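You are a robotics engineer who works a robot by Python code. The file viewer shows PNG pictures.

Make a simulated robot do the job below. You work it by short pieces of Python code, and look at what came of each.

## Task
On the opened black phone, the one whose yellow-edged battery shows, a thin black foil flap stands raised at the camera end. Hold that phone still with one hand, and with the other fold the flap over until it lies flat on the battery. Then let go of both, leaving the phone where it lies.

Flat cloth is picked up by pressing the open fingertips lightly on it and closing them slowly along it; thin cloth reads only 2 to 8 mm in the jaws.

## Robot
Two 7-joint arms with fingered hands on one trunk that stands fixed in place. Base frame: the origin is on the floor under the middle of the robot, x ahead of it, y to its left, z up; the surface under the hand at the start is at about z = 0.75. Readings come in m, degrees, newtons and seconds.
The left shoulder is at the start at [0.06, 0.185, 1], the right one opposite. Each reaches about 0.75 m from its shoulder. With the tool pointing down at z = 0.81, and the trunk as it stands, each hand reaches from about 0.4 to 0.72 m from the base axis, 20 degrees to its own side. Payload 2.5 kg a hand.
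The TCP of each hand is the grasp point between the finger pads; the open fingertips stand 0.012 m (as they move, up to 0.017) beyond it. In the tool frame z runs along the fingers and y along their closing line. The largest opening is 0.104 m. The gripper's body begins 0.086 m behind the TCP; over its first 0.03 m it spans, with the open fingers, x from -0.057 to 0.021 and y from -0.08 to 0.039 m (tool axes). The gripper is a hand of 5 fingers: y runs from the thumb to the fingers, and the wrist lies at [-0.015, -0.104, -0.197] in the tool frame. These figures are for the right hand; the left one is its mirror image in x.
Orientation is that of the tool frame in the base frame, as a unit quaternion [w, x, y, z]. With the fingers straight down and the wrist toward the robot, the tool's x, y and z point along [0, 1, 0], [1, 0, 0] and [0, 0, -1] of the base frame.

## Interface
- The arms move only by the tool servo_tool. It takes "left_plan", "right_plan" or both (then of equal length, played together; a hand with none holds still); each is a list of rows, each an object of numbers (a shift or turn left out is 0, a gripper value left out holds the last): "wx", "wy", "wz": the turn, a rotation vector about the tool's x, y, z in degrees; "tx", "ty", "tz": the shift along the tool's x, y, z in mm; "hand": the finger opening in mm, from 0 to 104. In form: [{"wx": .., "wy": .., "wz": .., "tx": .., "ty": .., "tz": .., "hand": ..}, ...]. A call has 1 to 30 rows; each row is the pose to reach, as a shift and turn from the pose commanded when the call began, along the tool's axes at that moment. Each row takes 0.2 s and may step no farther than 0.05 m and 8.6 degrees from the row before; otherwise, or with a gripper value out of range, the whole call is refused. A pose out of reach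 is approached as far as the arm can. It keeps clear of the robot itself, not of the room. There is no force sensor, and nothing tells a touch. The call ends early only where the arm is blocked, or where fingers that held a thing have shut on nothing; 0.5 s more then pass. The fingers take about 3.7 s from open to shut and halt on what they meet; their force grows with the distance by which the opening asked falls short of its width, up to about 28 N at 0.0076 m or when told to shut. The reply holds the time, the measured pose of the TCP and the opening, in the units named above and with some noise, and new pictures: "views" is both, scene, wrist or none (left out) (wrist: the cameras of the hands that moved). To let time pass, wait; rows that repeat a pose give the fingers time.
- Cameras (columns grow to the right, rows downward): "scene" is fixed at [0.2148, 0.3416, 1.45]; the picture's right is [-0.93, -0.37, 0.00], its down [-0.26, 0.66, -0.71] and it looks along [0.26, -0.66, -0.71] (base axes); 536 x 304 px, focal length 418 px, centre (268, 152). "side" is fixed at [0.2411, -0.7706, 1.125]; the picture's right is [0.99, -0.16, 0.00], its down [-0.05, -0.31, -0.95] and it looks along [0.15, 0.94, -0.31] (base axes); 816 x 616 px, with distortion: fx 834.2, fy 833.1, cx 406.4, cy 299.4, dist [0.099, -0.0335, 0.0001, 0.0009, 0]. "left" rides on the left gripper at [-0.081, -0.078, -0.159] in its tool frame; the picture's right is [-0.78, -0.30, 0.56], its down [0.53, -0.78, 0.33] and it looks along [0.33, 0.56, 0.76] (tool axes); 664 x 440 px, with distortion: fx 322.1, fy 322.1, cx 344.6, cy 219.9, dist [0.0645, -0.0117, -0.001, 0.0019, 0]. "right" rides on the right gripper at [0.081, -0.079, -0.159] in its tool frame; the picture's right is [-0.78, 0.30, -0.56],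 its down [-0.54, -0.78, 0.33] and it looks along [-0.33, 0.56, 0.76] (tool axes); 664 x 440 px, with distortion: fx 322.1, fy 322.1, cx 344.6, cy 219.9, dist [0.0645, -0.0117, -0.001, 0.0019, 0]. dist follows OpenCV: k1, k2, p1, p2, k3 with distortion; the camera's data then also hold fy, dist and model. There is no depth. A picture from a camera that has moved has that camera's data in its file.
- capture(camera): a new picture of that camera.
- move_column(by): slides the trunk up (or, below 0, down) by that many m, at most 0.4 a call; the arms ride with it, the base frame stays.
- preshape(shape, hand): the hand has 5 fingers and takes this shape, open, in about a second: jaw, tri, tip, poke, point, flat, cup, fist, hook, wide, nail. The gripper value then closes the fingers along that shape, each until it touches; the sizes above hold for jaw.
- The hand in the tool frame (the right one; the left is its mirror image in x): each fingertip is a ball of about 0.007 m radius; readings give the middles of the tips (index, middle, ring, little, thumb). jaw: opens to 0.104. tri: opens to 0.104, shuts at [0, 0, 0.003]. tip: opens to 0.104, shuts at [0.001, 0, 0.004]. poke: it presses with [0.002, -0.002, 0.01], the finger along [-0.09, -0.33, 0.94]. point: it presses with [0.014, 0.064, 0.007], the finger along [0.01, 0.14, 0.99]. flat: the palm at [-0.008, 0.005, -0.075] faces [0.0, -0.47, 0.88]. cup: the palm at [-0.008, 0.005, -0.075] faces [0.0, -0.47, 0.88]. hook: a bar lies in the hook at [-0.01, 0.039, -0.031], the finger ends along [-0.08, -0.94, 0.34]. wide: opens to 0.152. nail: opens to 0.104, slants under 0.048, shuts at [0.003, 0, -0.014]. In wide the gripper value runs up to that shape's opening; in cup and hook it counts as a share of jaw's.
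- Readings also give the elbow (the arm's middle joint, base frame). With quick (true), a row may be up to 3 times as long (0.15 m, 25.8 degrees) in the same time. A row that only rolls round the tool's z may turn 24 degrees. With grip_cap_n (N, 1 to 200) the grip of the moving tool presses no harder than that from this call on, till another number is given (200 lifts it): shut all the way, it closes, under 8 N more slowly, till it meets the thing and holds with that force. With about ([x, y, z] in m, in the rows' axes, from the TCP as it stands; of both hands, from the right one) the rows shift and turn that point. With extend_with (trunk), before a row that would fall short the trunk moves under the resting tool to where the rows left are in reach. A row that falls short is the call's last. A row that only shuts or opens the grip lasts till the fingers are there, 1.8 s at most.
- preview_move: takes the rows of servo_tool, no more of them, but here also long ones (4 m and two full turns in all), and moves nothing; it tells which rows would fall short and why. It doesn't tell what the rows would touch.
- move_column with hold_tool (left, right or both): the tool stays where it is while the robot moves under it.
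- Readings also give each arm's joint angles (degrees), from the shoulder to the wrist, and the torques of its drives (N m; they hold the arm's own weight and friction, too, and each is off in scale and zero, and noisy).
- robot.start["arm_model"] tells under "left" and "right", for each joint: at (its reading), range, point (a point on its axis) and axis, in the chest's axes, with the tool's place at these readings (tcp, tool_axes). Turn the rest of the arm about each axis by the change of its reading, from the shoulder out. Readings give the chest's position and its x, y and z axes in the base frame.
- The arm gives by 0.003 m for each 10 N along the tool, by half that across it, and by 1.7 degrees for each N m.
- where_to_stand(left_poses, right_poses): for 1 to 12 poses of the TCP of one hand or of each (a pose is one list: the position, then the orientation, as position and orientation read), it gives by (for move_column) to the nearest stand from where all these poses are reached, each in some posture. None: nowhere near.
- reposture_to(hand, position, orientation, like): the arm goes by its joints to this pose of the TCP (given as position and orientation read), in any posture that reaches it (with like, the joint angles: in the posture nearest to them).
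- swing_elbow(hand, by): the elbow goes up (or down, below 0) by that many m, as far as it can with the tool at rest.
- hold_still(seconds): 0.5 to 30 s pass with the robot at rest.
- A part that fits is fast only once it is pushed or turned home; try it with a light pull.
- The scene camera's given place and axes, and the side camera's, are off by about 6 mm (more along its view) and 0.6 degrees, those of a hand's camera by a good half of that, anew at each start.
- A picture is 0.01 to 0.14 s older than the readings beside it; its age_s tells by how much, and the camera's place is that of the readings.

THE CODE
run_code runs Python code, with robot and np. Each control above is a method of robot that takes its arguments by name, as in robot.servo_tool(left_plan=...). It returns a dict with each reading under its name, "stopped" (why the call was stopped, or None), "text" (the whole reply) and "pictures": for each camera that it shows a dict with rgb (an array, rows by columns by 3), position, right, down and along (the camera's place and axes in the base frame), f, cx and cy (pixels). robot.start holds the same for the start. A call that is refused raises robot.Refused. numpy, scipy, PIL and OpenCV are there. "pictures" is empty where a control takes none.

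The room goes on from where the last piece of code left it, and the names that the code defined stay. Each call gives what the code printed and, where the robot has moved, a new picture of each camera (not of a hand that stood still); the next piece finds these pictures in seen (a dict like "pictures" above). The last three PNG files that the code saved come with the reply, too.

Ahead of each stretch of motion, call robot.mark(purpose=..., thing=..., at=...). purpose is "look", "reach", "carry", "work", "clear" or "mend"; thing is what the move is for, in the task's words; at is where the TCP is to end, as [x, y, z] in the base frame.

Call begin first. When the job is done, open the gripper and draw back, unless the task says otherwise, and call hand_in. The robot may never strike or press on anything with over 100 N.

Request:
begin()

```text
The code runs in /workdir/runs/start0.
clock: 0.0
left_position: [0.5206, 0.0947, 0.9479]
left_orientation: [-0.001, 0.707, 0.707, -0.001]
left_finger_gap: 0.1036
left_shape: jaw
left_fingertips: [[-0.0062, 0.0582, 0.0032], [0.0113, 0.0586, 0.0042], [0.0279, 0.06, 0.0002], [0.043, 0.0569, -0.0195], [-0.0005, -0.0594, 0.0012]]
left_joint angles: [80.1, 20.9, -41.9, 93.8, 44.5, -112.2, 44.2]
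left_joint torques: [9.69, -0.24, 4.47, 2.05, -0.55, 0.43, -0.07]
left_elbow: [0.3143, 0.2679, 0.9718]
right_position: [0.446, -0.2976, 1.0155]
right_orientation: [-0.001, 0.707, 0.707, 0.0]
right_finger_gap: 0.1036
right_shape: jaw
right_fingertips: [[0.0055, 0.0577, 0.0026], [-0.0109, 0.0585, 0.0036], [-0.0279, 0.0591, 0.0005], [-0.0433, 0.0571, -0.0194], [0.0007, -0.0593, 0.0021]]
right_joint angles: [84.3, 54.6, -28.9, 99.0, 68.5, -115.5, 26.5]
right_joint torques: [9.31, 0.77, 2.43, -0.04, -0.31, 0.81, 0.12]
right_elbow: [0.2246, -0.3977, 1.0003]
trunk travel left (down, up): [-0.555, 0.295]
chest position: [0.0035, -0.0001, 0.9991]
chest axes: [[1.0, -0.0002, -0.0041], [0.0002, 1.0, 0.0011], [0.0041, -0.0011, 1.0]]
at 0 s; pictures: scene, right, left, side
```

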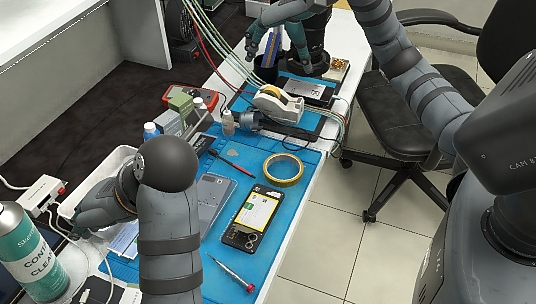

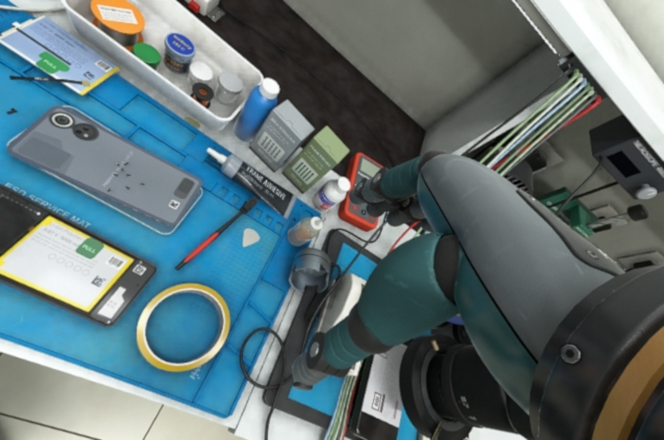

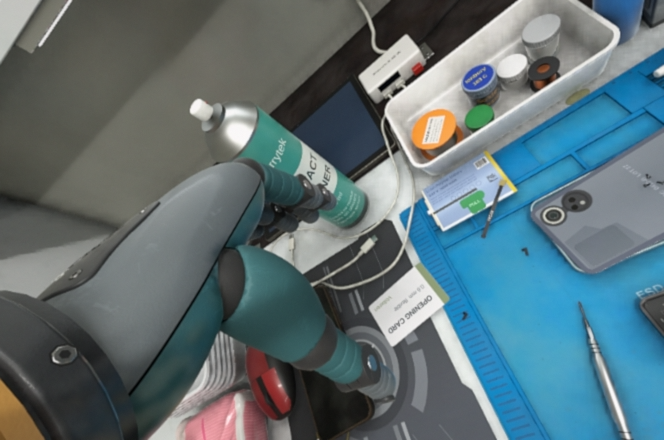

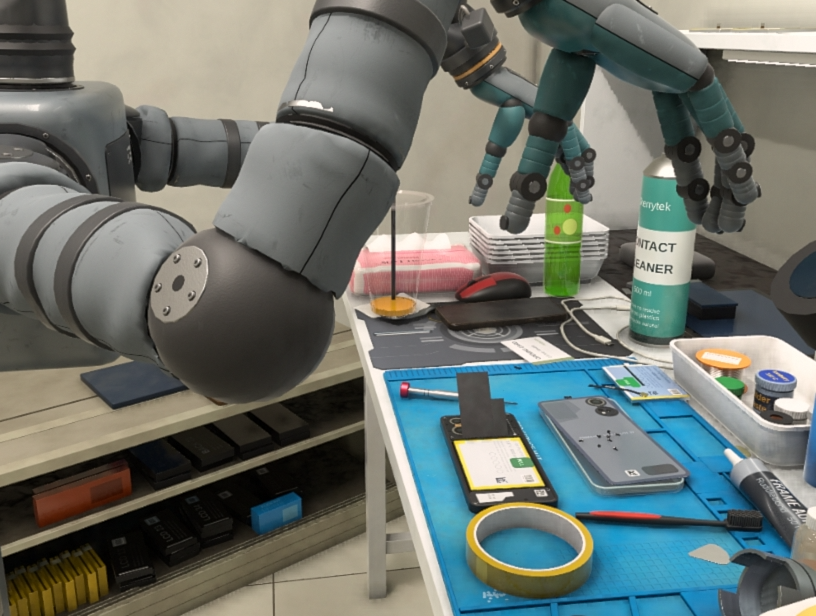

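```python
from PIL import Image
import cv2, json
st=robot.start
print(st.keys())
P=st['pictures']
for k,v in P.items():
    print(k,{a:(b if a!='rgb' else b.shape) for a,b in v.items()})
def crop(pic,box,s,name):
    im=Image.fromarray(pic['rgb']).crop(box); im=im.resize((im.width*s,im.height*s),Image.BICUBIC); im.save(name)
crop(P['side'],(400,350,620,540),5,'a.png')
crop(P['scene'],(195,160,315,290),8,'b.png')
crop(P['right'],(0,160,220,360),5,'c.png')
print(st['arm_model'])
```

```text
dict_keys(['stopped', 'text', 'clock', 'left_position', 'left_orientation', 'left_finger_gap', 'left_shape', 'left_fingertips', 'left_joint angles', 'left_joint torques', 'left_elbow', 'right_position', 'right_orientation', 'right_finger_gap', 'right_shape', 'right_fingertips', 'right_joint angles', 'right_joint torques', 'right_elbow', 'trunk travel left (down, up)', 'chest position', 'chest axes', 'pictures', 'arm_model'])
scene {'position': array([0.2148, 0.3416, 1.45  ]), 'right': array([-0.9293, -0.3694,  0.    ]), 'down': array([-0.2616,  0.6581, -0.706 ]), 'along': array([ 0.2608, -0.6561, -0.7082]), 'f': 417.6, 'cx': 268.0, 'cy': 152.0, 'age_s': 0.023, 'rgb': (304, 536, 3)}
right {'position': array([ 0.3671, -0.2155,  1.1724]), 'right': array([ 0.2967, -0.7775,  0.5545]), 'down': array([-0.7778, -0.5336, -0.332 ]), 'along': array([ 0.5541, -0.3328, -0.763 ]), 'f': 322.1, 'cx': 344.6, 'cy': 219.9, 'fy': 322.1, 'dist': array([ 0.0645, -0.0117, -0.001 ,  0.0019,  0.    ]), 'model': 'radial', 'age_s': 0.043, 'rgb': (440, 664, 3)}
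left {'position': array([0.4415, 0.0141, 1.1081]), 'right': array([-0.2971, -0.7762, -0.556 ]), 'down': array([-0.7782,  0.5343, -0.3301]), 'along': array([ 0.5533,  0.3347, -0.7628]), 'f': 322.1, 'cx': 344.6, 'cy': 219.9, 'fy': 322.1, 'dist': array([ 0.0645, -0.0117, -0.001 ,  0.0019,  0.    ]), 'model': 'radial', 'age_s': 0.041, 'rgb': (440, 664, 3)}
side {'position': array([ 0.2411, -0.7706,  1.125 ]), 'right': array([ 0.9877, -0.1562,  0.    ]), 'down': array([-0.049 , -0.3102, -0.9494]), 'along': array([ 0.1483,  0.9378, -0.314 ]), 'f': 834.2, 'cx': 406.4, 'cy': 299.4, 'fy': 833.1, 'dist': array([ 0.099 , -0.0335,  0.0001,  0.0009,  0.    ]), 'model': 'radial', 'age_s': 0.025, 'rgb': (616, 816, 3)}
{'left': {'at': [80.11, 20.93, -41.89, 93.78, 44.53, -112.17, 44.24], 'range': [[-66.0, 170.0], [-23.0, 147.0], [-147.0, 147.0], [2.0, 144.0], [-164.0, 164.0], [-115.0, 115.0], [-172.0, 172.0]], 'point': [[0.0559, 0.1259, 0.0001], [0.0559, 0.1861, 0.0], [0.1305, 0.215, -0.0127], [0.3117, 0.27, -0.0285], [0.3549, 0.2237, 0.0267], [0.4067, 0.1118, 0.1486], [0.4401, 0.1118, 0.1049]], 'axis': [[0.0, -1.0, 0.0011], [0.1678, 0.0011, 0.9858], [-0.9208, -0.357, 0.1571], [0.1501, -0.6961, -0.7021], [-0.2985, 0.645, -0.7034], [-0.554, -0.7173, -0.4226], [-0.607, 0.0006, 0.7947]], 'slides': [False, False, False, False, False, False, False], 'tcp': [0.5124, 0.0967, -0.0479], 'tool_axes': [[-0.0006, 1.0, -0.0012], [1.0, 0.0006, 0.0066], [0.0066, -0.0012, -1.0]]}, 'right': {'at': [84.26, 54.57, -28.88, 98.96, 68.46, -115.49, 26.52], 'range': [[-66.0, 170.0], [-23.0, 147.0], [-147.0, 147.0], [2.0, 144.0], [-164.0, 164.0], [-115.0, 115.0], [-172.0, 172.0]], 'point': [[0.0559, -0.1237, 0.0003], [0.0559, -0.1839, 0.0004], [0.1026, -0.2499, -0.004], [0.2212, -0.3983, 0.0023], [0.2651, -0.3805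, 0.0717], [0.331, -0.3104, 0.2159], [0.3644, -0.3105, 0.1722]], 'axis': [[0.0, -1.0, 0.0011], [-0.096, -0.0011, -0.9954], [0.5771, -0.8148, -0.0548], [-0.6638, -0.5071, 0.5497], [0.3801, 0.4044, 0.8319], [0.3555, -0.8942, 0.2722], [0.6072, -0.0005, -0.7945]], 'slides': [False, False, False, False, False, False, False], 'tcp': [0.4368, -0.2956, 0.0194], 'tool_axes': [[-0.0007, 1.0, -0.0012], [1.0, 0.0008, 0.0068], [0.0068, -0.0012, -1.0]]}}
at 0 s; pictures: a.png, b.png, c.png
```

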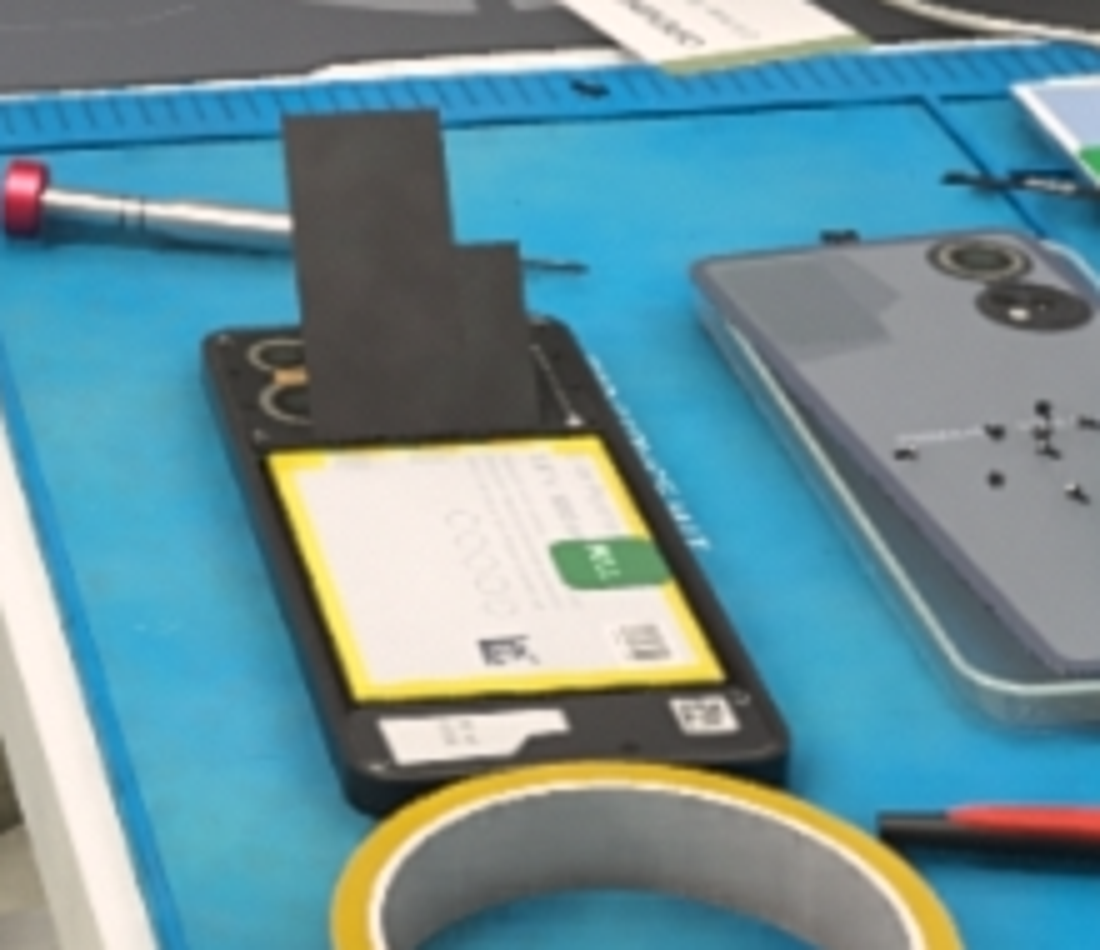

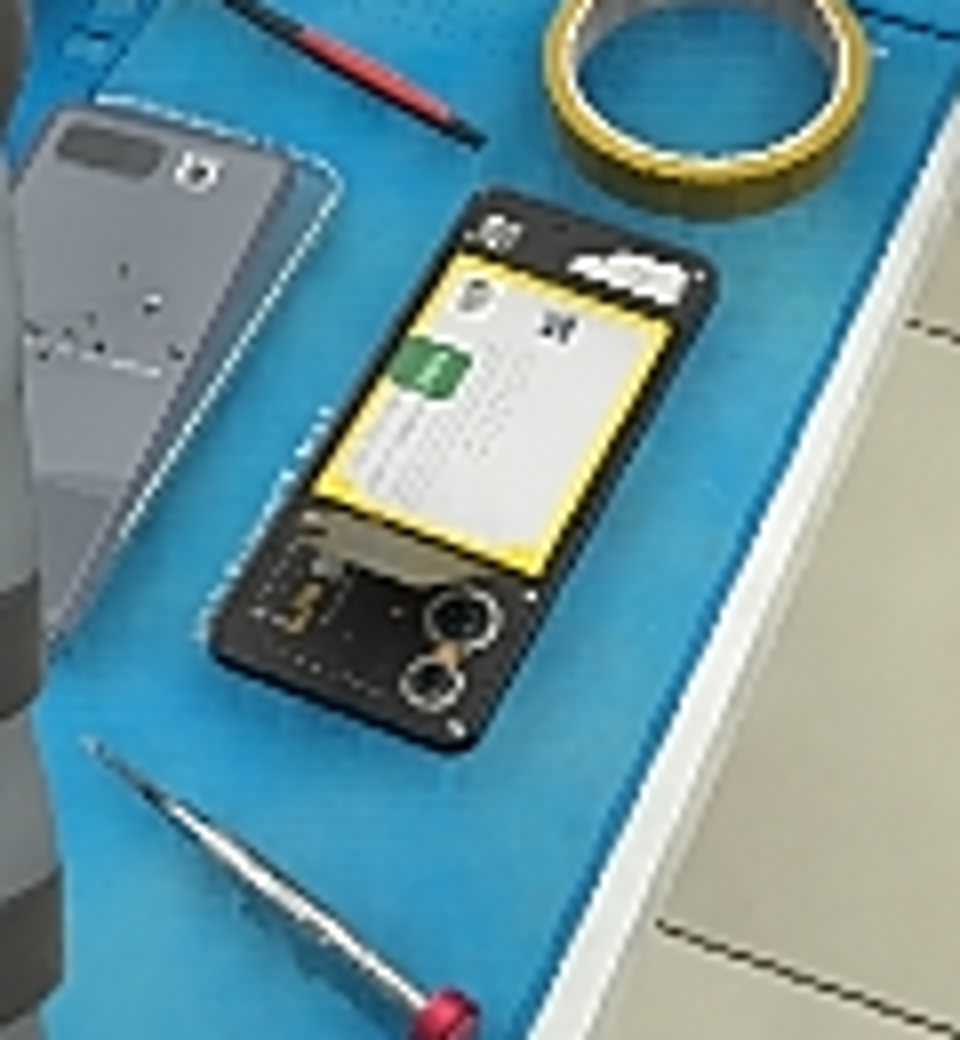

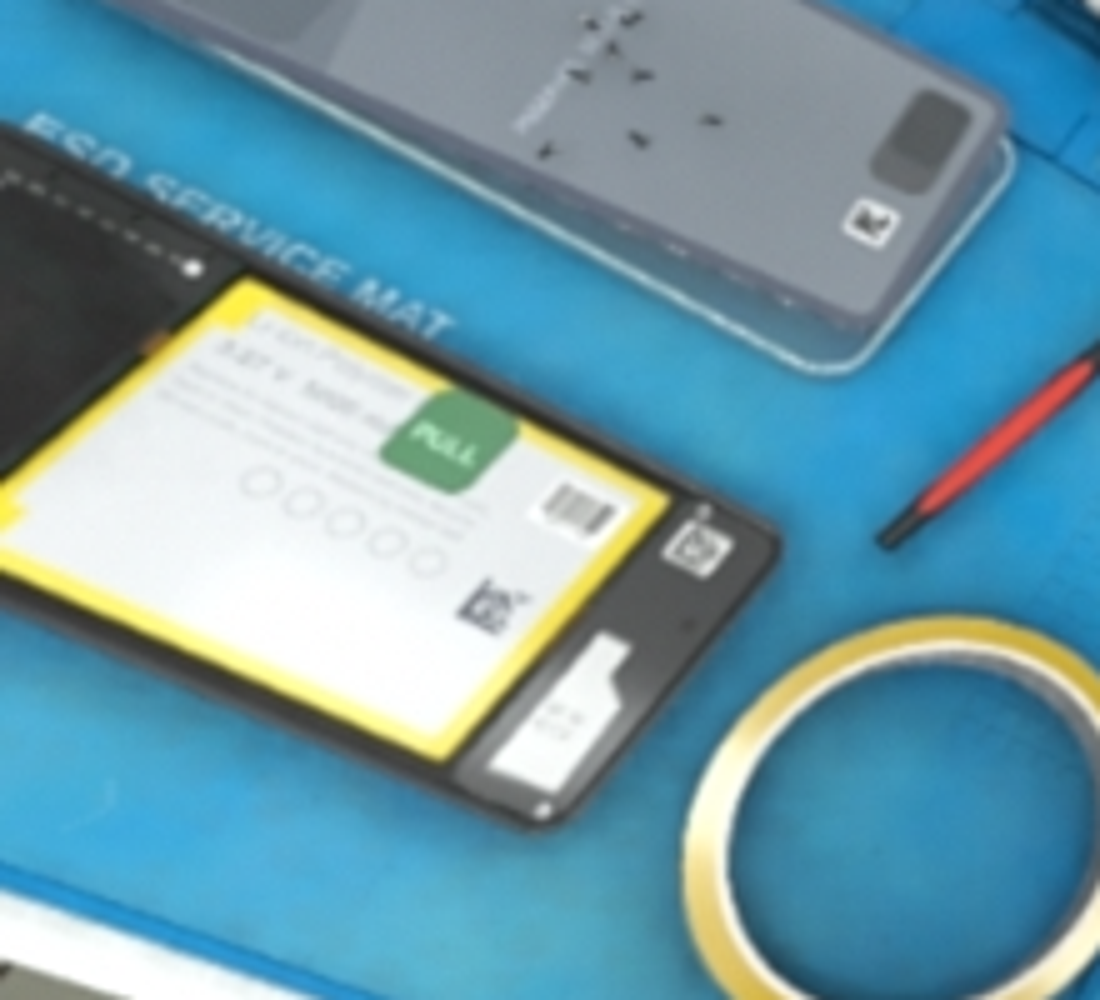

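```python
from scipy.spatial.transform import Rotation as Rot
from scipy.optimize import least_squares
np.set_printoptions(precision=4,suppress=True,linewidth=150)
def K(p): return np.array([[p['f'],0,p['cx']],[0,p.get('fy',p['f']),p['cy']],[0,0,1.]])
def Rc(p): return np.array([p['right'],p['down'],p['along']]).T
def ray(p,uv):
    d=np.array(p.get('dist',np.zeros(5)),float)
    n=cv2.undistortPoints(np.array([[uv]],float),K(p),d)[0,0]
    v=Rc(p)@np.array([n[0],n[1],1]); return np.array(p['position']),v/np.linalg.norm(v)
def proj(p,X):
    X=np.atleast_2d(X); c=(X-p['position'])@Rc(p)
    d=np.array(p.get('dist',np.zeros(5)),float)
    return cv2.projectPoints(c.astype(float),np.zeros(3),np.zeros(3),K(p),d)[0][:,0]
def tri(obs):
    A=np.zeros((3,3));b=np.zeros(3);rs=[]
    for p,uv in obs:
        o,v=ray(p,uv);M=np.eye(3)-np.outer(v,v);A+=M;b+=M@o;rs.append((o,M))
    X=np.linalg.solve(A,b); return X,[round(np.linalg.norm(M@(X-o))*1000,1) for o,M in rs]
def onz(p,uv,z):
    o,v=ray(p,uv); return o+v*(z-o[2])/v[2]
sd=lambda x,y:(P['side'],(400+x/5-.5,350+y/5-.5))
sc=lambda x,y:(P['scene'],(195+x/8-.5,160+y/8-.5))
rt=lambda x,y:(P['right'],(x/5-.5,160+y/5-.5))
pts={'c-':[sd(265,455),sc(540,577)],'c+':[sd(600,436),sc(312,493),rt(248,276)],'b+':[sd(725,681),sc(458,253),rt(670,497)],'b-':[sd(355,701),sc(677,322),rt(443,762)],
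'qr':[sd(702,714),sc(497,233),rt(697,548)]}
for k,o in pts.items():
    print(k,*tri(o),[onz(p,uv,0.76)[:2] for p,uv in o])
print('flap top-',tri([sd(283,116),sc(450,590)]))
print('flap top+',tri([sd(438,109),sc(325,555)]))
for c in ['scene','side','right','left']:
    ims=[robot.capture(camera=c)['pictures'][c] for i in range(8)]
    q=dict(ims[0]); q['rgb']=np.mean([i['rgb'] for i in ims],0).astype(np.uint8); P[c+'A']=q
crop(P['sceneA'],(215,205,270,260),18,'a.png')
crop(P['leftA'],(400,120,664,440),4,'b.png')
crop(P['sceneA'],(0,0,536,304),3,'c.png')
```

```text
c- [ 0.3955 -0.0893  0.7574] [np.float64(3.5), np.float64(3.5)] [array([ 0.3907, -0.0958]), array([ 0.3984, -0.0885])]
c+ [ 0.4619 -0.093   0.7571] [np.float64(6.4), np.float64(0.6), np.float64(6.5)] [array([ 0.4536, -0.0978]), array([ 0.4609, -0.0905]), array([ 0.4674, -0.0958])]
b+ [ 0.4584 -0.1776  0.7567] [np.float64(6.4), np.float64(0.4), np.float64(6.1)] [array([ 0.4495, -0.1839]), array([ 0.4576, -0.1753]), array([ 0.4637, -0.1789])]
b- [ 0.3958 -0.1764  0.7572] [np.float64(6.9), np.float64(0.6), np.float64(6.9)] [array([ 0.3876, -0.1811]), array([ 0.3951, -0.175 ]), array([ 0.4025, -0.1772])]
qr [ 0.4512 -0.1878  0.757 ] [np.float64(6.5), np.float64(0.4), np.float64(6.1)] [array([ 0.4426, -0.1932]), array([ 0.4506, -0.1855]), array([ 0.4567, -0.1893])]
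flap top- (array([ 0.4036, -0.0486,  0.8066]), [np.float64(0.1), np.float64(0.1)])
flap top+ (array([ 0.4345, -0.0473,  0.8055]), [np.float64(0.1), np.float64(0.1)])
at 0 s; pictures: a.png, b.png, c.png
```

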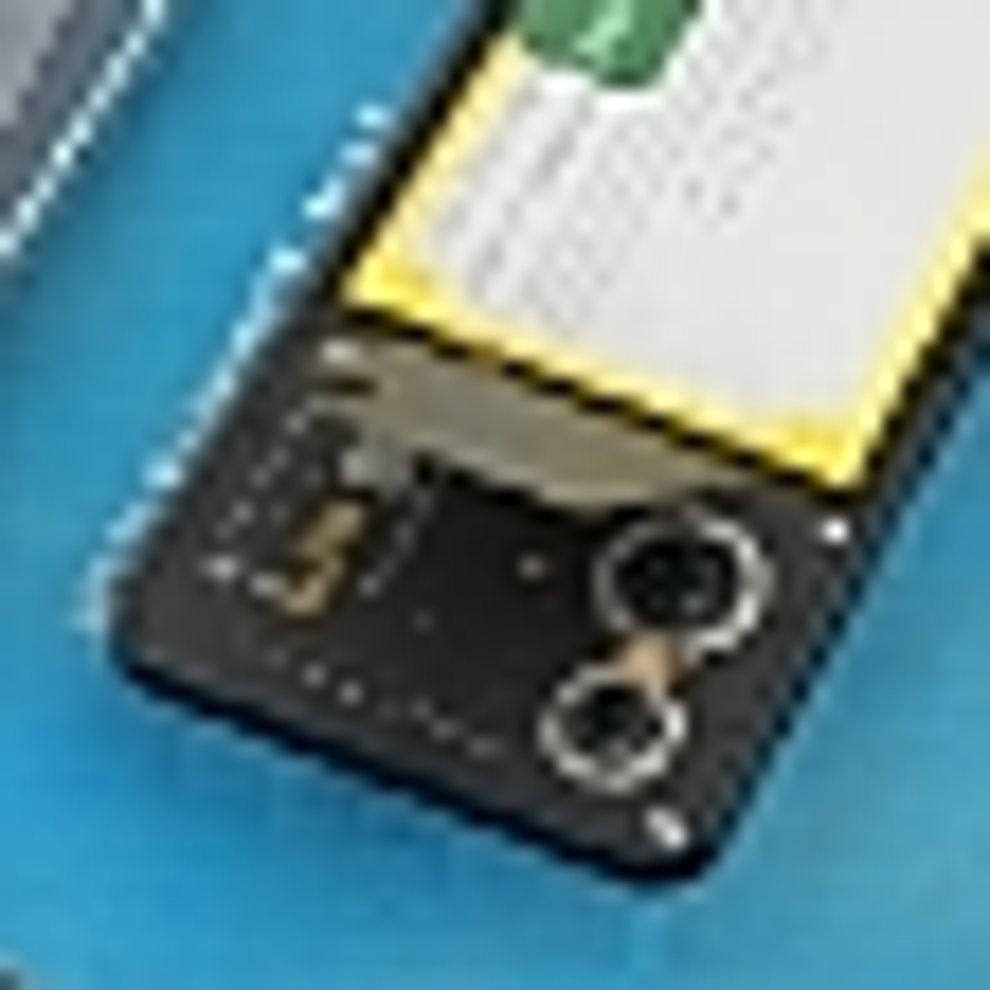

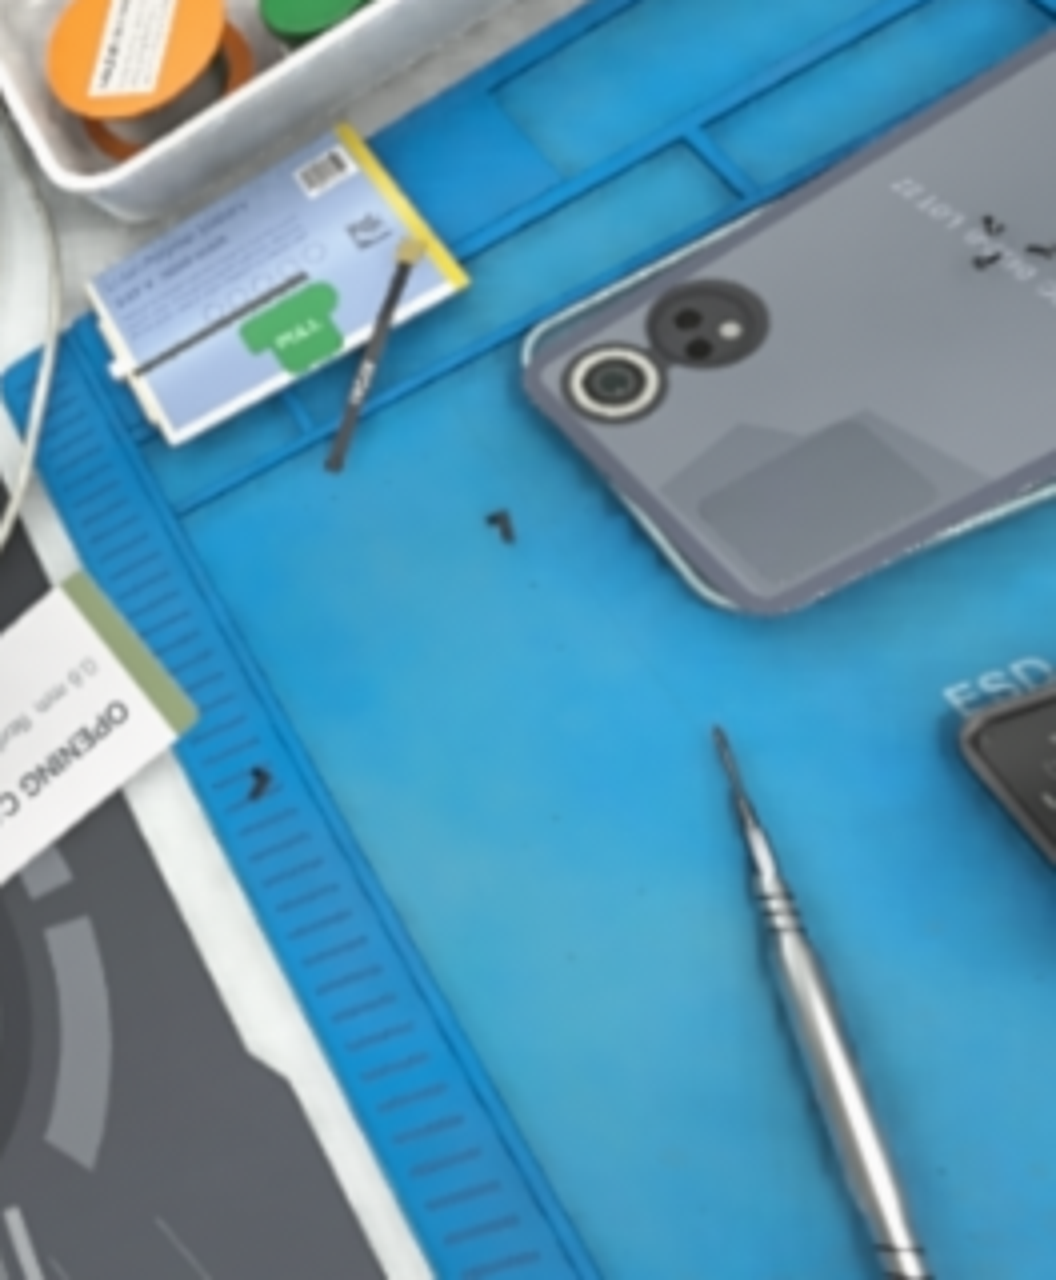

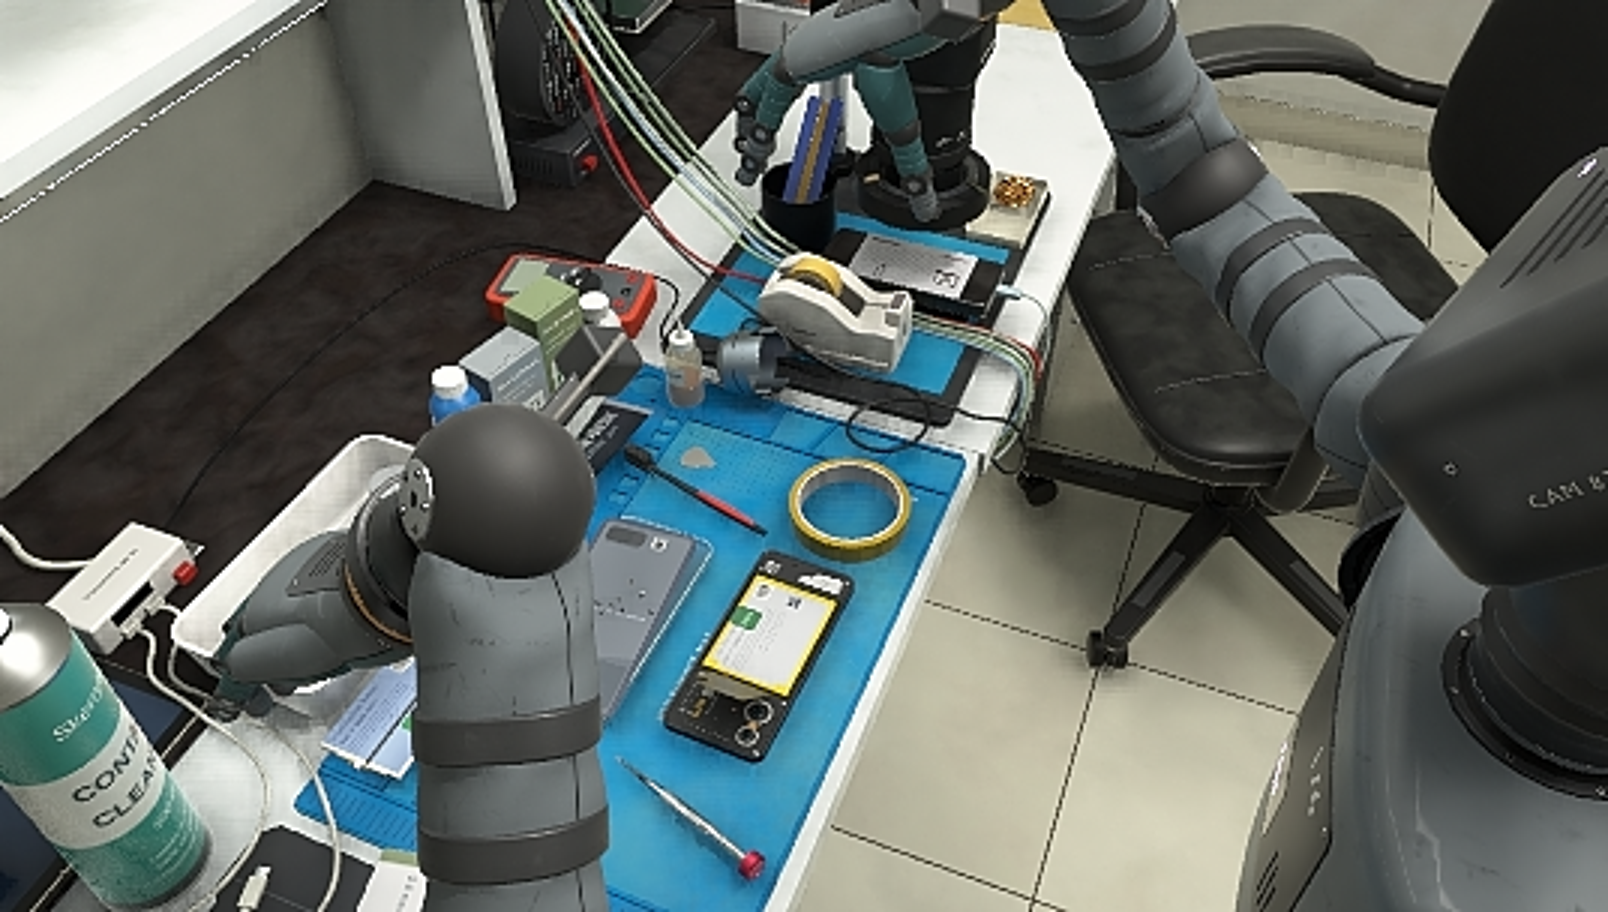

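```python
crop(P['sideA'],(380,320,816,616),4,'a.png')
crop(P['rightA'],(0,0,360,400),4,'b.png')
crop(P['sideA'],(440,100,800,260),4,'c.png')
```

```text
at 0 s; pictures: a.png, b.png, c.png
```

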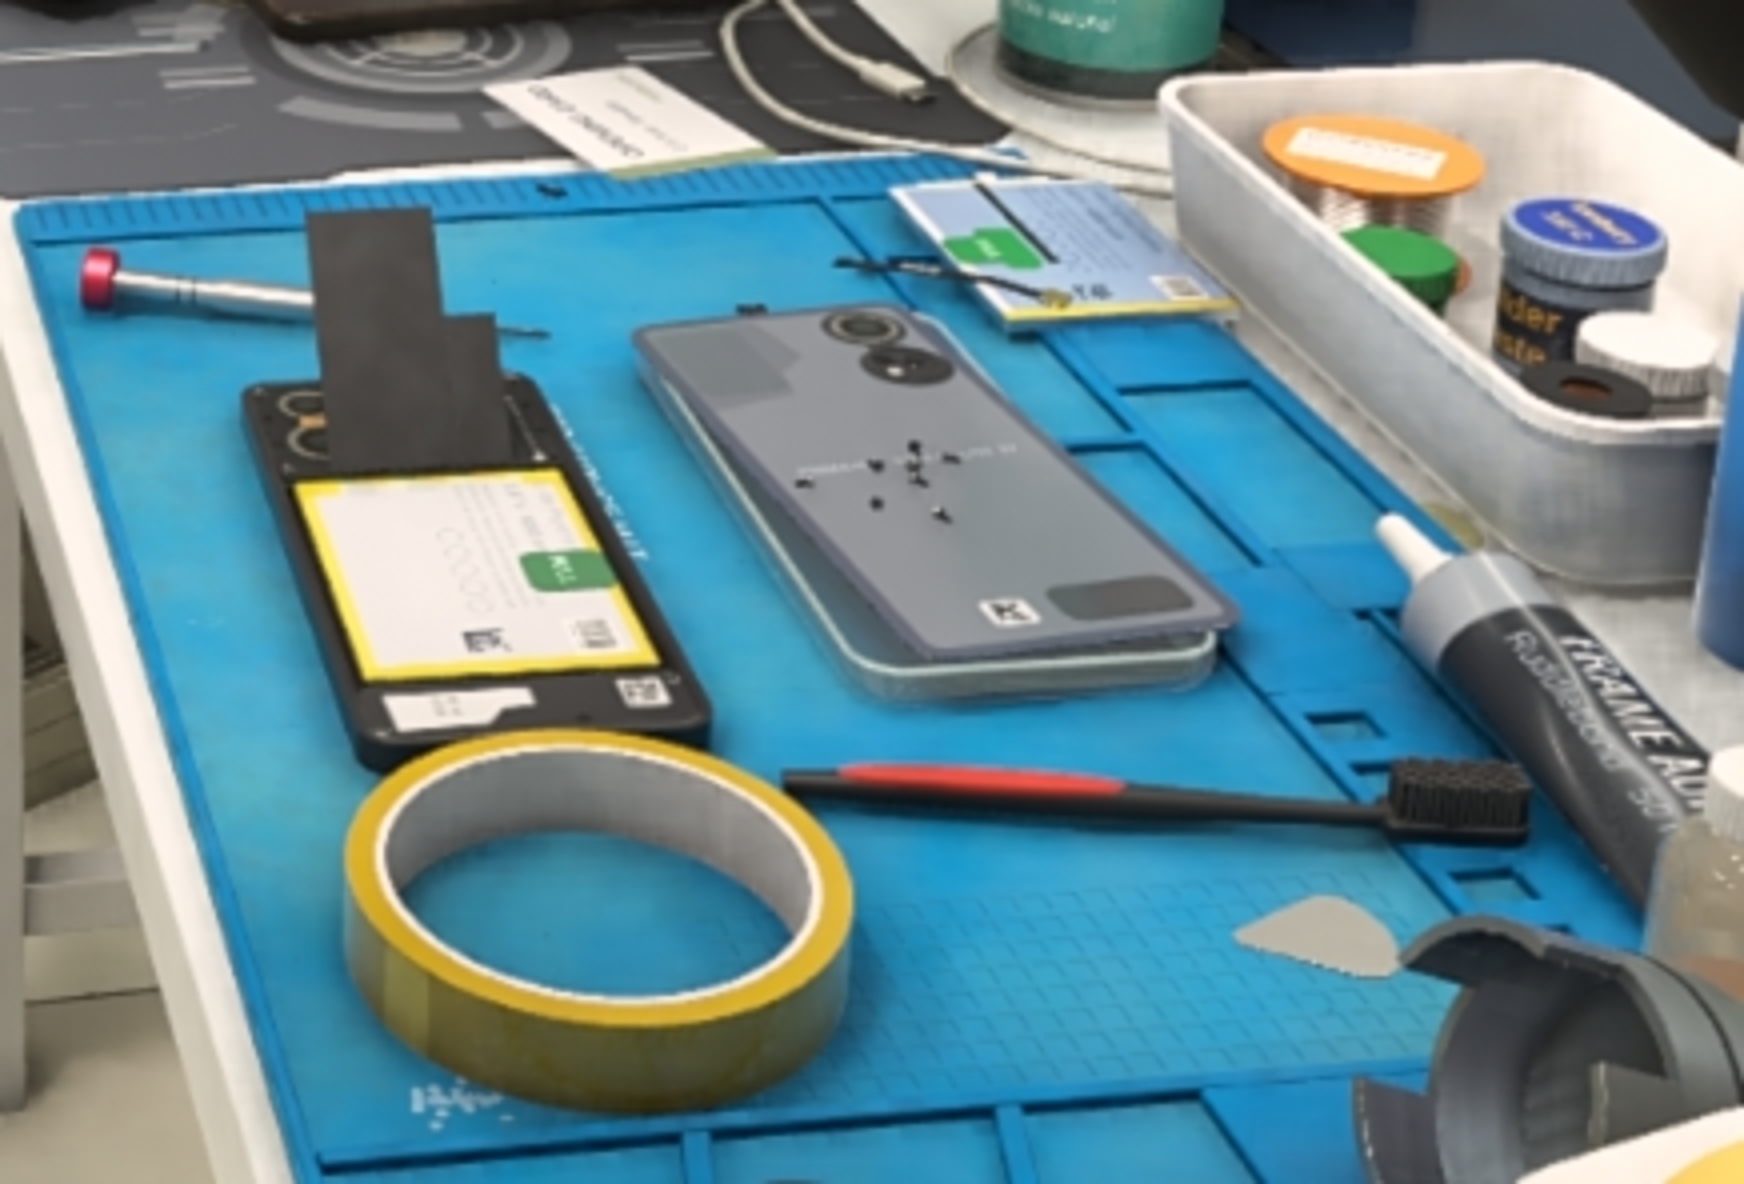

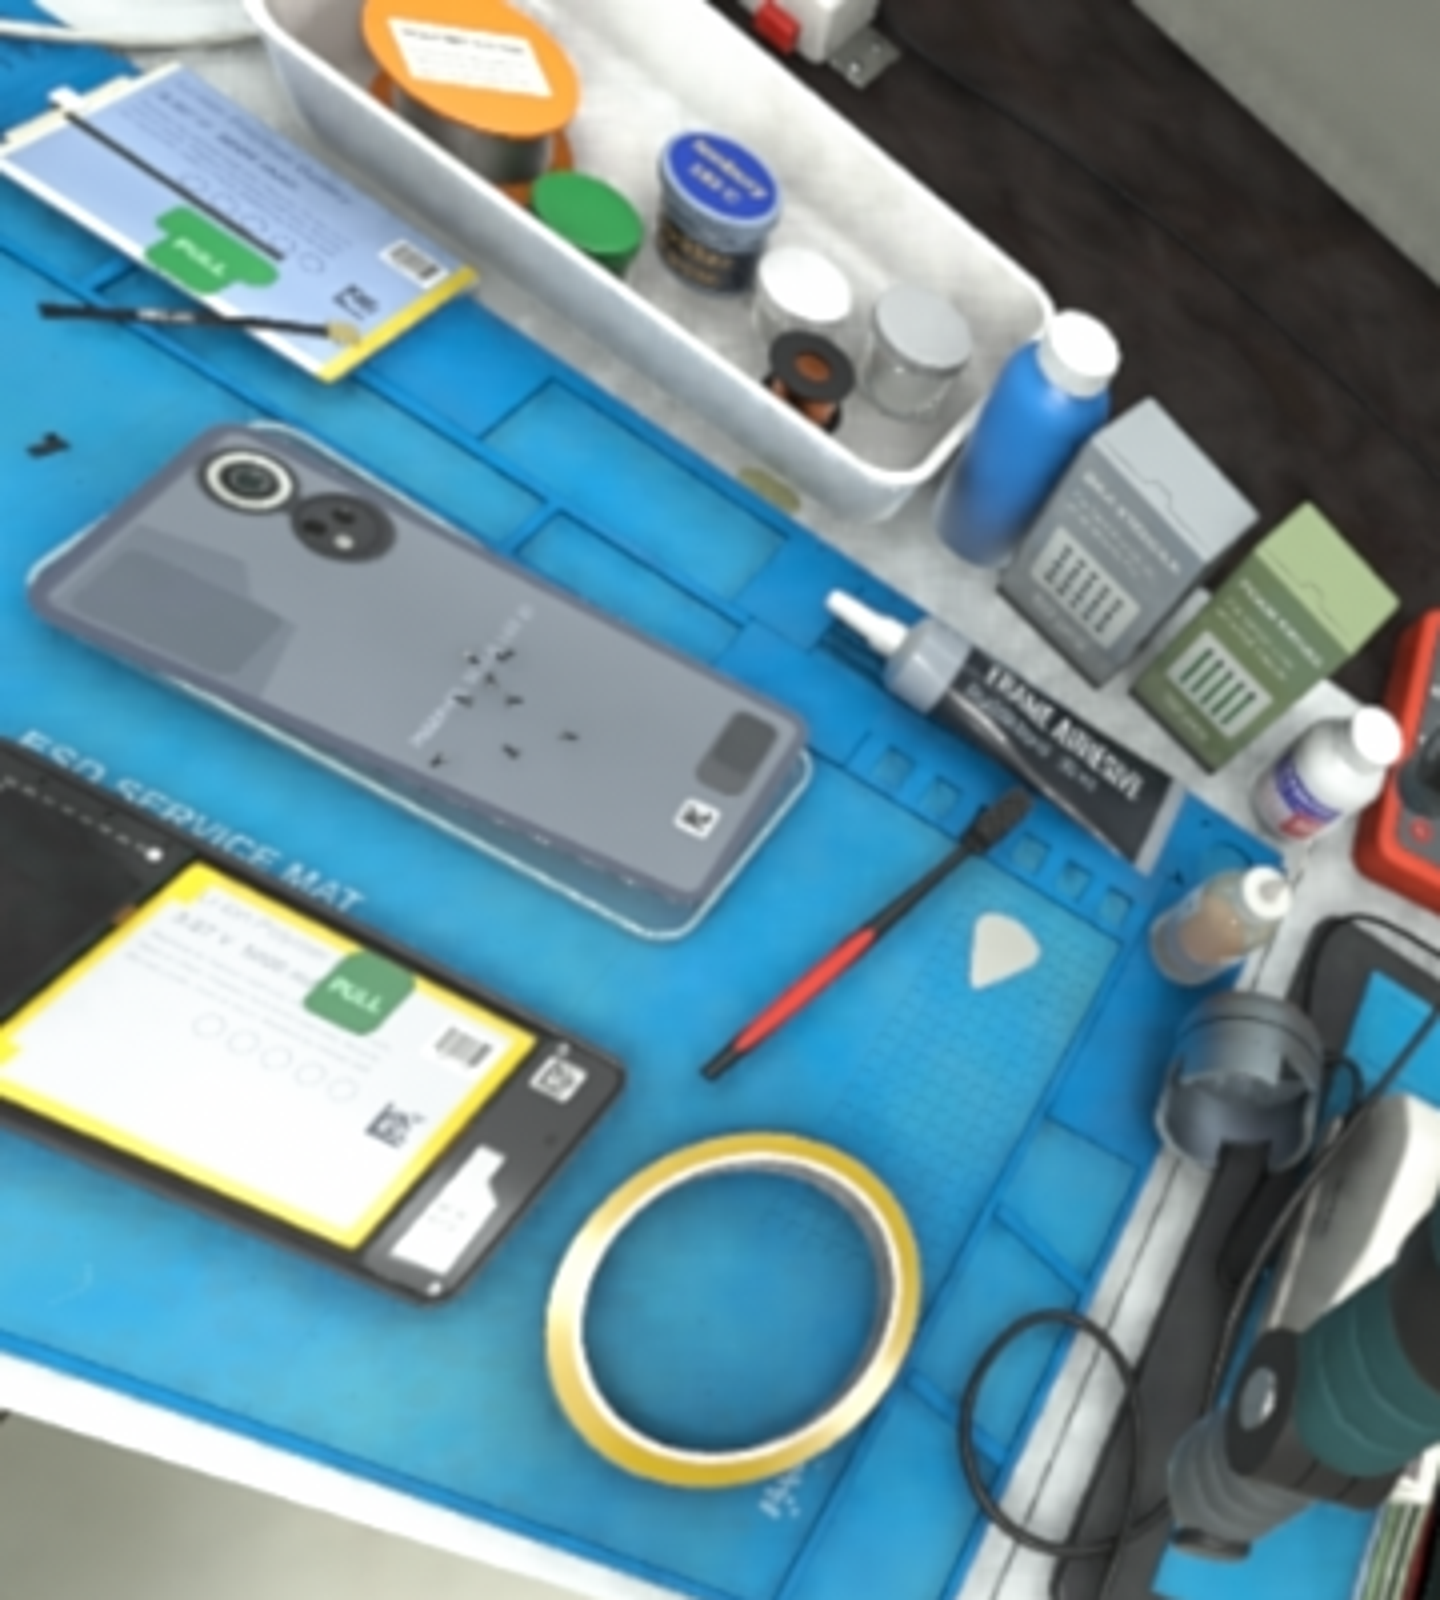

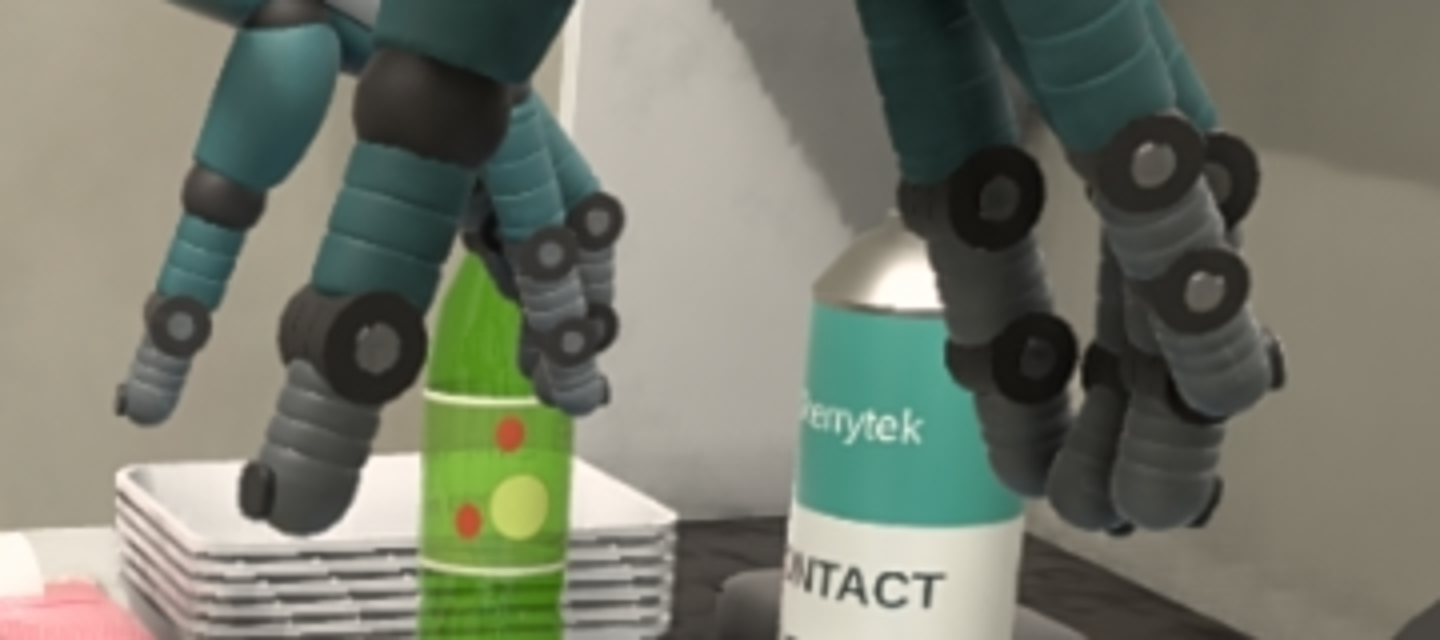

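```python
def q2R(q): return Rot.from_quat([q[1],q[2],q[3],q[0]]).as_matrix()
def R2q(R):
    q=Rot.from_matrix(R).as_quat(); return [float(q[3]),float(q[0]),float(q[1]),float(q[2])]
def tips(r,h): return np.array(r[h+'_position'])+np.array(r[h+'_fingertips'])@q2R(r[h+'_orientation']).T
def mk(c,x0,y0,s): return lambda x,y:(c,(x0+x/s-.5,y0+y/s-.5))
s5=mk('side',400,350,5);s4=mk('side',380,320,4);sf=mk('side',440,100,4)
c8=mk('scene',195,160,8);c3=mk('scene',0,0,3);c18=mk('scene',215,205,18)
r5=mk('right',0,160,5);r4=mk('right',0,0,4);l4=mk('left',400,120,4);l1=mk('left',0,0,1)
obs={'c-':[s5(265,455),c8(540,577)],'c+':[s5(600,436),c8(312,493),r5(248,276)],'b+':[s5(725,681),c8(458,253),r5(670,497)],'b-':[s5(355,701),c8(677,322),r5(443,762)],
'qr':[s5(702,714),c8(497,233),r5(697,548)],
'qr2':[s4(1008,611),c8(197,172),r4(697,818)],
'lens':[s4(863,326),r4(247,481),l4(613,383)],
'flash':[s4(897,372),r4(344,541),l4(731,330)],
'screw':[s4(752,310),r4(48,444),l4(502,526)],
'screw2':[s4(552,191),l4(260,783)],
'sdtip':[s4(549,334),l4(717,728),c8(85,740)],
'pick':[s4(1234,937),r4(977,990)],
'flex':[s4(1054,298),r4(343,333),l4(411,250)],
'barc':[s4(1181,288),r4(413,260),l4(322,172)],
'orange':[s4(1371,153),r4(470,57),l1(434,129)],
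'blue':[s4(1584,221),r4(720,175),l1(479,77)],
'wscrew':[s4(540,456),r4(153,854),c18(338,352)],
'cardc':[s4(777,153),l4(80,571)],
'cardd':[s4(613,179),l4(200,718)],
'bcap':[c3(449,377),r4(1085,343)],
'batc':[s4(890,189),l4(175,445),c3(401,778)],
'brush':[s4(783,780),r4(708,1075),c8(484,140)],
}
known=[(tips(st,'right')[4],sf(308,487)),(tips(st,'left')[4],sf(149,399)),(tips(st,'right')[3],sf(1222,370)),(tips(st,'right')[4],c3(925,208))]
cams=['scene','side','right','left']
def adj(p,d):
    q=dict(p);R=Rot.from_rotvec(d[3:]).as_matrix()@Rc(p)
    q['position']=p['position']+d[:3];q['right'],q['down'],q['along']=R.T;return q
names=list(obs)
X0=np.array([tri([(P[c],uv) for c,uv in obs[n]])[0] for n in names])
def res(x):
    D=x[:24].reshape(4,6);X=x[24:].reshape(-1,3);C={c:adj(P[c],D[i]) for i,c in enumerate(cams)};r=[]
    for i,c in enumerate(cams):
        k=1 if i<2 else .55
        r+=list(D[i,:3]/(.0045*k))+list(D[i,3:]/np.radians(.4*k))
    for n,Xi in zip(names,X):
        for c,uv in obs[n]: r+=list((proj(C[c],Xi)[0]-uv)/.5)
    for Xk,(c,uv) in known: r+=list((proj(C[c],Xk)[0]-uv)/1.8)
    z=X[:4,2]; r+=list((z-z.mean())/.0003)
    return np.array(r)
s=least_squares(res,np.r_[np.zeros(24),X0.ravel()],loss='soft_l1',x_scale=.01)
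D=s.x[:24].reshape(4,6);print(D[:,:3],np.degrees(D[:,3:]),s.cost)
C={c:adj(P[c],D[i]) for i,c in enumerate(cams)}
XX=dict(zip(names,s.x[24:].reshape(-1,3)))
cov=np.linalg.inv(s.jac.T@s.jac);print(np.sqrt(np.diag(cov))[24:27])
for n in names: print(n,XX[n],[np.round(proj(C[c],XX[n])[0]-uv,1) for c,uv in obs[n]])
for Xk,(c,uv) in known: print(proj(C[c],Xk)[0]-uv)
T=lambda *o:tri([(C[c],uv) for c,uv in o])
print('top-',T(s5(283,116),c18(575,515)),'top+',T(s5(438,109),c18(335,425)))
Z=lambda o,z:onz(C[o[0]],o[1],z)
zb=XX['c-'][2]
for n,o in dict(h1=s5(313,440),h2=s5(541,428),ph1=s5(200,333),ph2=s5(560,315),ph3=s5(792,748),ph4=s5(345,785),r3=r5(790,535),r4=r5(545,838)).items(): print(n,Z(o,zb))
```

```text
[[-0.0023  0.0025  0.0042]
 [ 0.004   0.0046 -0.0007]
 [-0.0066  0.0001  0.0066]
 [-0.0014 -0.0014 -0.0005]] [[-0.0145 -0.1623 -0.0776]
 [-0.0016 -0.2197 -0.235 ]
 [ 0.1271  0.1126 -0.2695]
 [-0.1209  0.0647  0.1884]] 15.165394702700649
[0.0015 0.0021 0.0019]
c- [ 0.3992 -0.0902  0.7589] [array([-0., -0.]), array([-0. , -0.1])]
c+ [ 0.4623 -0.0929  0.759 ] [array([0.1, 0.4]), array([ 0.1, -0.3]), array([-0.2, -0.1])]
b+ [ 0.4582 -0.1778  0.7588] [array([ 0. , -0.3]), array([0.2, 0.1]), array([0.1, 0.1])]
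b- [ 0.3958 -0.1758  0.759 ] [array([0., 0.]), array([-0.3,  0.5]), array([0.1, 0.2])]
qr [ 0.4509 -0.1882  0.7591] [array([ 0.1, -0. ]), array([0.3, 0. ]), array([-0.1, -0. ])]
qr2 [ 0.5346 -0.1752  0.7635] [array([0.1, 0. ]), array([ 0.2, -0.1]), array([-0.1, -0.1])]
lens [ 0.5569 -0.0377  0.7634] [array([0.1, 0.1]), array([-0. , -0.3]), array([0.2, 0.1])]
flash [ 0.5557 -0.0625  0.7629] [array([-0.1,  0. ]), array([-0. ,  0.1]), array([-0. , -0.1])]
screw [ 0.5422 -0.0007  0.752 ] [array([ 0.3, -0.1]), array([-0.2,  0.3]), array([-0., -0.])]
screw2 [0.5119 0.0808 0.7534] [array([-0.,  0.]), array([-0., -0.])]
sdtip [ 0.484  -0.0106  0.7536] [array([-0.1, -0. ]), array([-0. , -0.1]), array([0.2, 0. ])]
pick [ 0.5344 -0.2749  0.7539] [array([-0.1,  0. ]), array([ 0.2, -0.2])]
flex [ 0.6144 -0.0225  0.7607] [array([ 0.4, -0.1]), array([-0.1, -0.1]), array([0.2, 0.2])]
barc [ 0.6511 -0.0174  0.7589] [array([ 0.2, -0. ]), array([-0.2,  0.1]), array([ 0., -0.])]
orange [0.7103 0.0026 0.7852] [array([-0.3, -0. ]), array([ 0.9, -0.1]), array([-0.1,  0.2])]
blue [ 0.7264 -0.0657  0.794 ] [array([-0.3,  0.1]), array([0.5, 0. ]), array([-0.2, -0.1])]
wscrew [ 0.4594 -0.0855  0.759 ] [array([-0.2,  0. ]), array([ 0.1, -0.1]), array([0. , 0.1])]
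cardc [0.5843 0.0974 0.7539] [array([-0.1,  0. ]), array([-0. , -0.1])]
cardd [0.5321 0.0866 0.7534] [array([ 0.4, -0.1]), array([0.1, 0.3])]
bcap [ 0.7005 -0.1895  0.861 ] [array([-0.2, -0.2]), array([-0.1,  0.1])]
batc [0.6011 0.0552 0.7592] [array([-0.2, -0. ]), array([ 0.1, -0.3]), array([-0.2,  0.2])]
brush [ 0.4695 -0.2196  0.7568] [array([ 0., -0.]), array([-0.1,  0.2]), array([-0.3, -0.1])]
[-1.8621 -0.7588]
[-0.462  -0.9221]
[0.6105 0.4297]
[ 0.4877 -0.2428]
top- (array([ 0.4114, -0.0464,  0.8073]), [np.float64(0.1), np.float64(0.1)]) top+ (array([ 0.4402, -0.048 ,  0.807 ]), [np.float64(1.2), np.float64(1.2)])
h1 [ 0.4093 -0.0857  0.7589]
h2 [ 0.4525 -0.0873  0.7589]
ph1 [ 0.3974 -0.039   0.7589]
ph2 [ 0.4693 -0.0417  0.7589]
ph3 [ 0.4622 -0.1996  0.7589]
ph4 [ 0.3884 -0.1998  0.7589]
r3 [ 0.4618 -0.2018  0.7589]
r4 [ 0.3901 -0.1987  0.7589]
at 0 s; pictures: none, as the robot has not moved
```

```python
robot.mark(purpose="reach",thing="opened black phone",at=[0.426,-0.189,0.769])
r=robot.preshape(shape="poke",hand="right")
print(r['text'])
p=robot.capture(camera='side')['pictures']['side'];crop(p,(440,0,816,280),3,'a.png')
print('cup',Z(('side',(393,315)),.752),'tape',T(s4(600,878),r4(733,1308)))
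```

```text
clock: 1.6
left_position: [0.5205, 0.0942, 0.9476]
left_orientation: [-0.001, 0.707, 0.707, -0.001]
left_finger_gap: 0.1036
left_shape: jaw
left_fingertips: [[-0.0062, 0.0582, 0.0032], [0.0113, 0.0586, 0.0042], [0.0279, 0.06, 0.0002], [0.043, 0.0569, -0.0195], [-0.0005, -0.0594, 0.0012]]
left_joint angles: [80.1, 20.8, -42.0, 93.7, 44.5, -112.2, 44.3]
left_joint torques: [9.73, -0.53, 4.52, 1.96, -0.55, 0.46, -0.09]
left_elbow: [0.314, 0.2644, 0.9697]
right_position: [0.4443, -0.2981, 1.0145]
right_orientation: [-0.001, 0.707, 0.707, 0.0]
right_finger_gap: 0.0002
right_shape: poke
right_fingertips: [[0.0021, 0.0075, 0.0054], [-0.0095, -0.0038, -0.0463], [-0.0239, -0.0071, -0.0501], [-0.0377, -0.0096, -0.0557], [0.0109, 0.0016, -0.0398]]
right_joint angles: [84.2, 54.6, -28.8, 99.0, 68.6, -115.5, 26.6]
right_joint torques: [9.67, 0.87, 2.37, -0.21, -0.31, 0.7, 0.05]
right_elbow: [0.2271, -0.3998, 1.0017]
trunk travel left (down, up): [-0.555, 0.295]
chest position: [0.0034, -0.0001, 0.9991]
chest axes: [[1.0, 0.0, -0.004], [0.0, 1.0, 0.0011], [0.004, -0.0011, 1.0]]
cup [0.3986 0.2834 0.752 ] tape (array([ 0.4173, -0.2593,  0.7663]), [np.float64(2.2), np.float64(2.2)])
at 2 s; pictures: scene, right, side, a.png
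```

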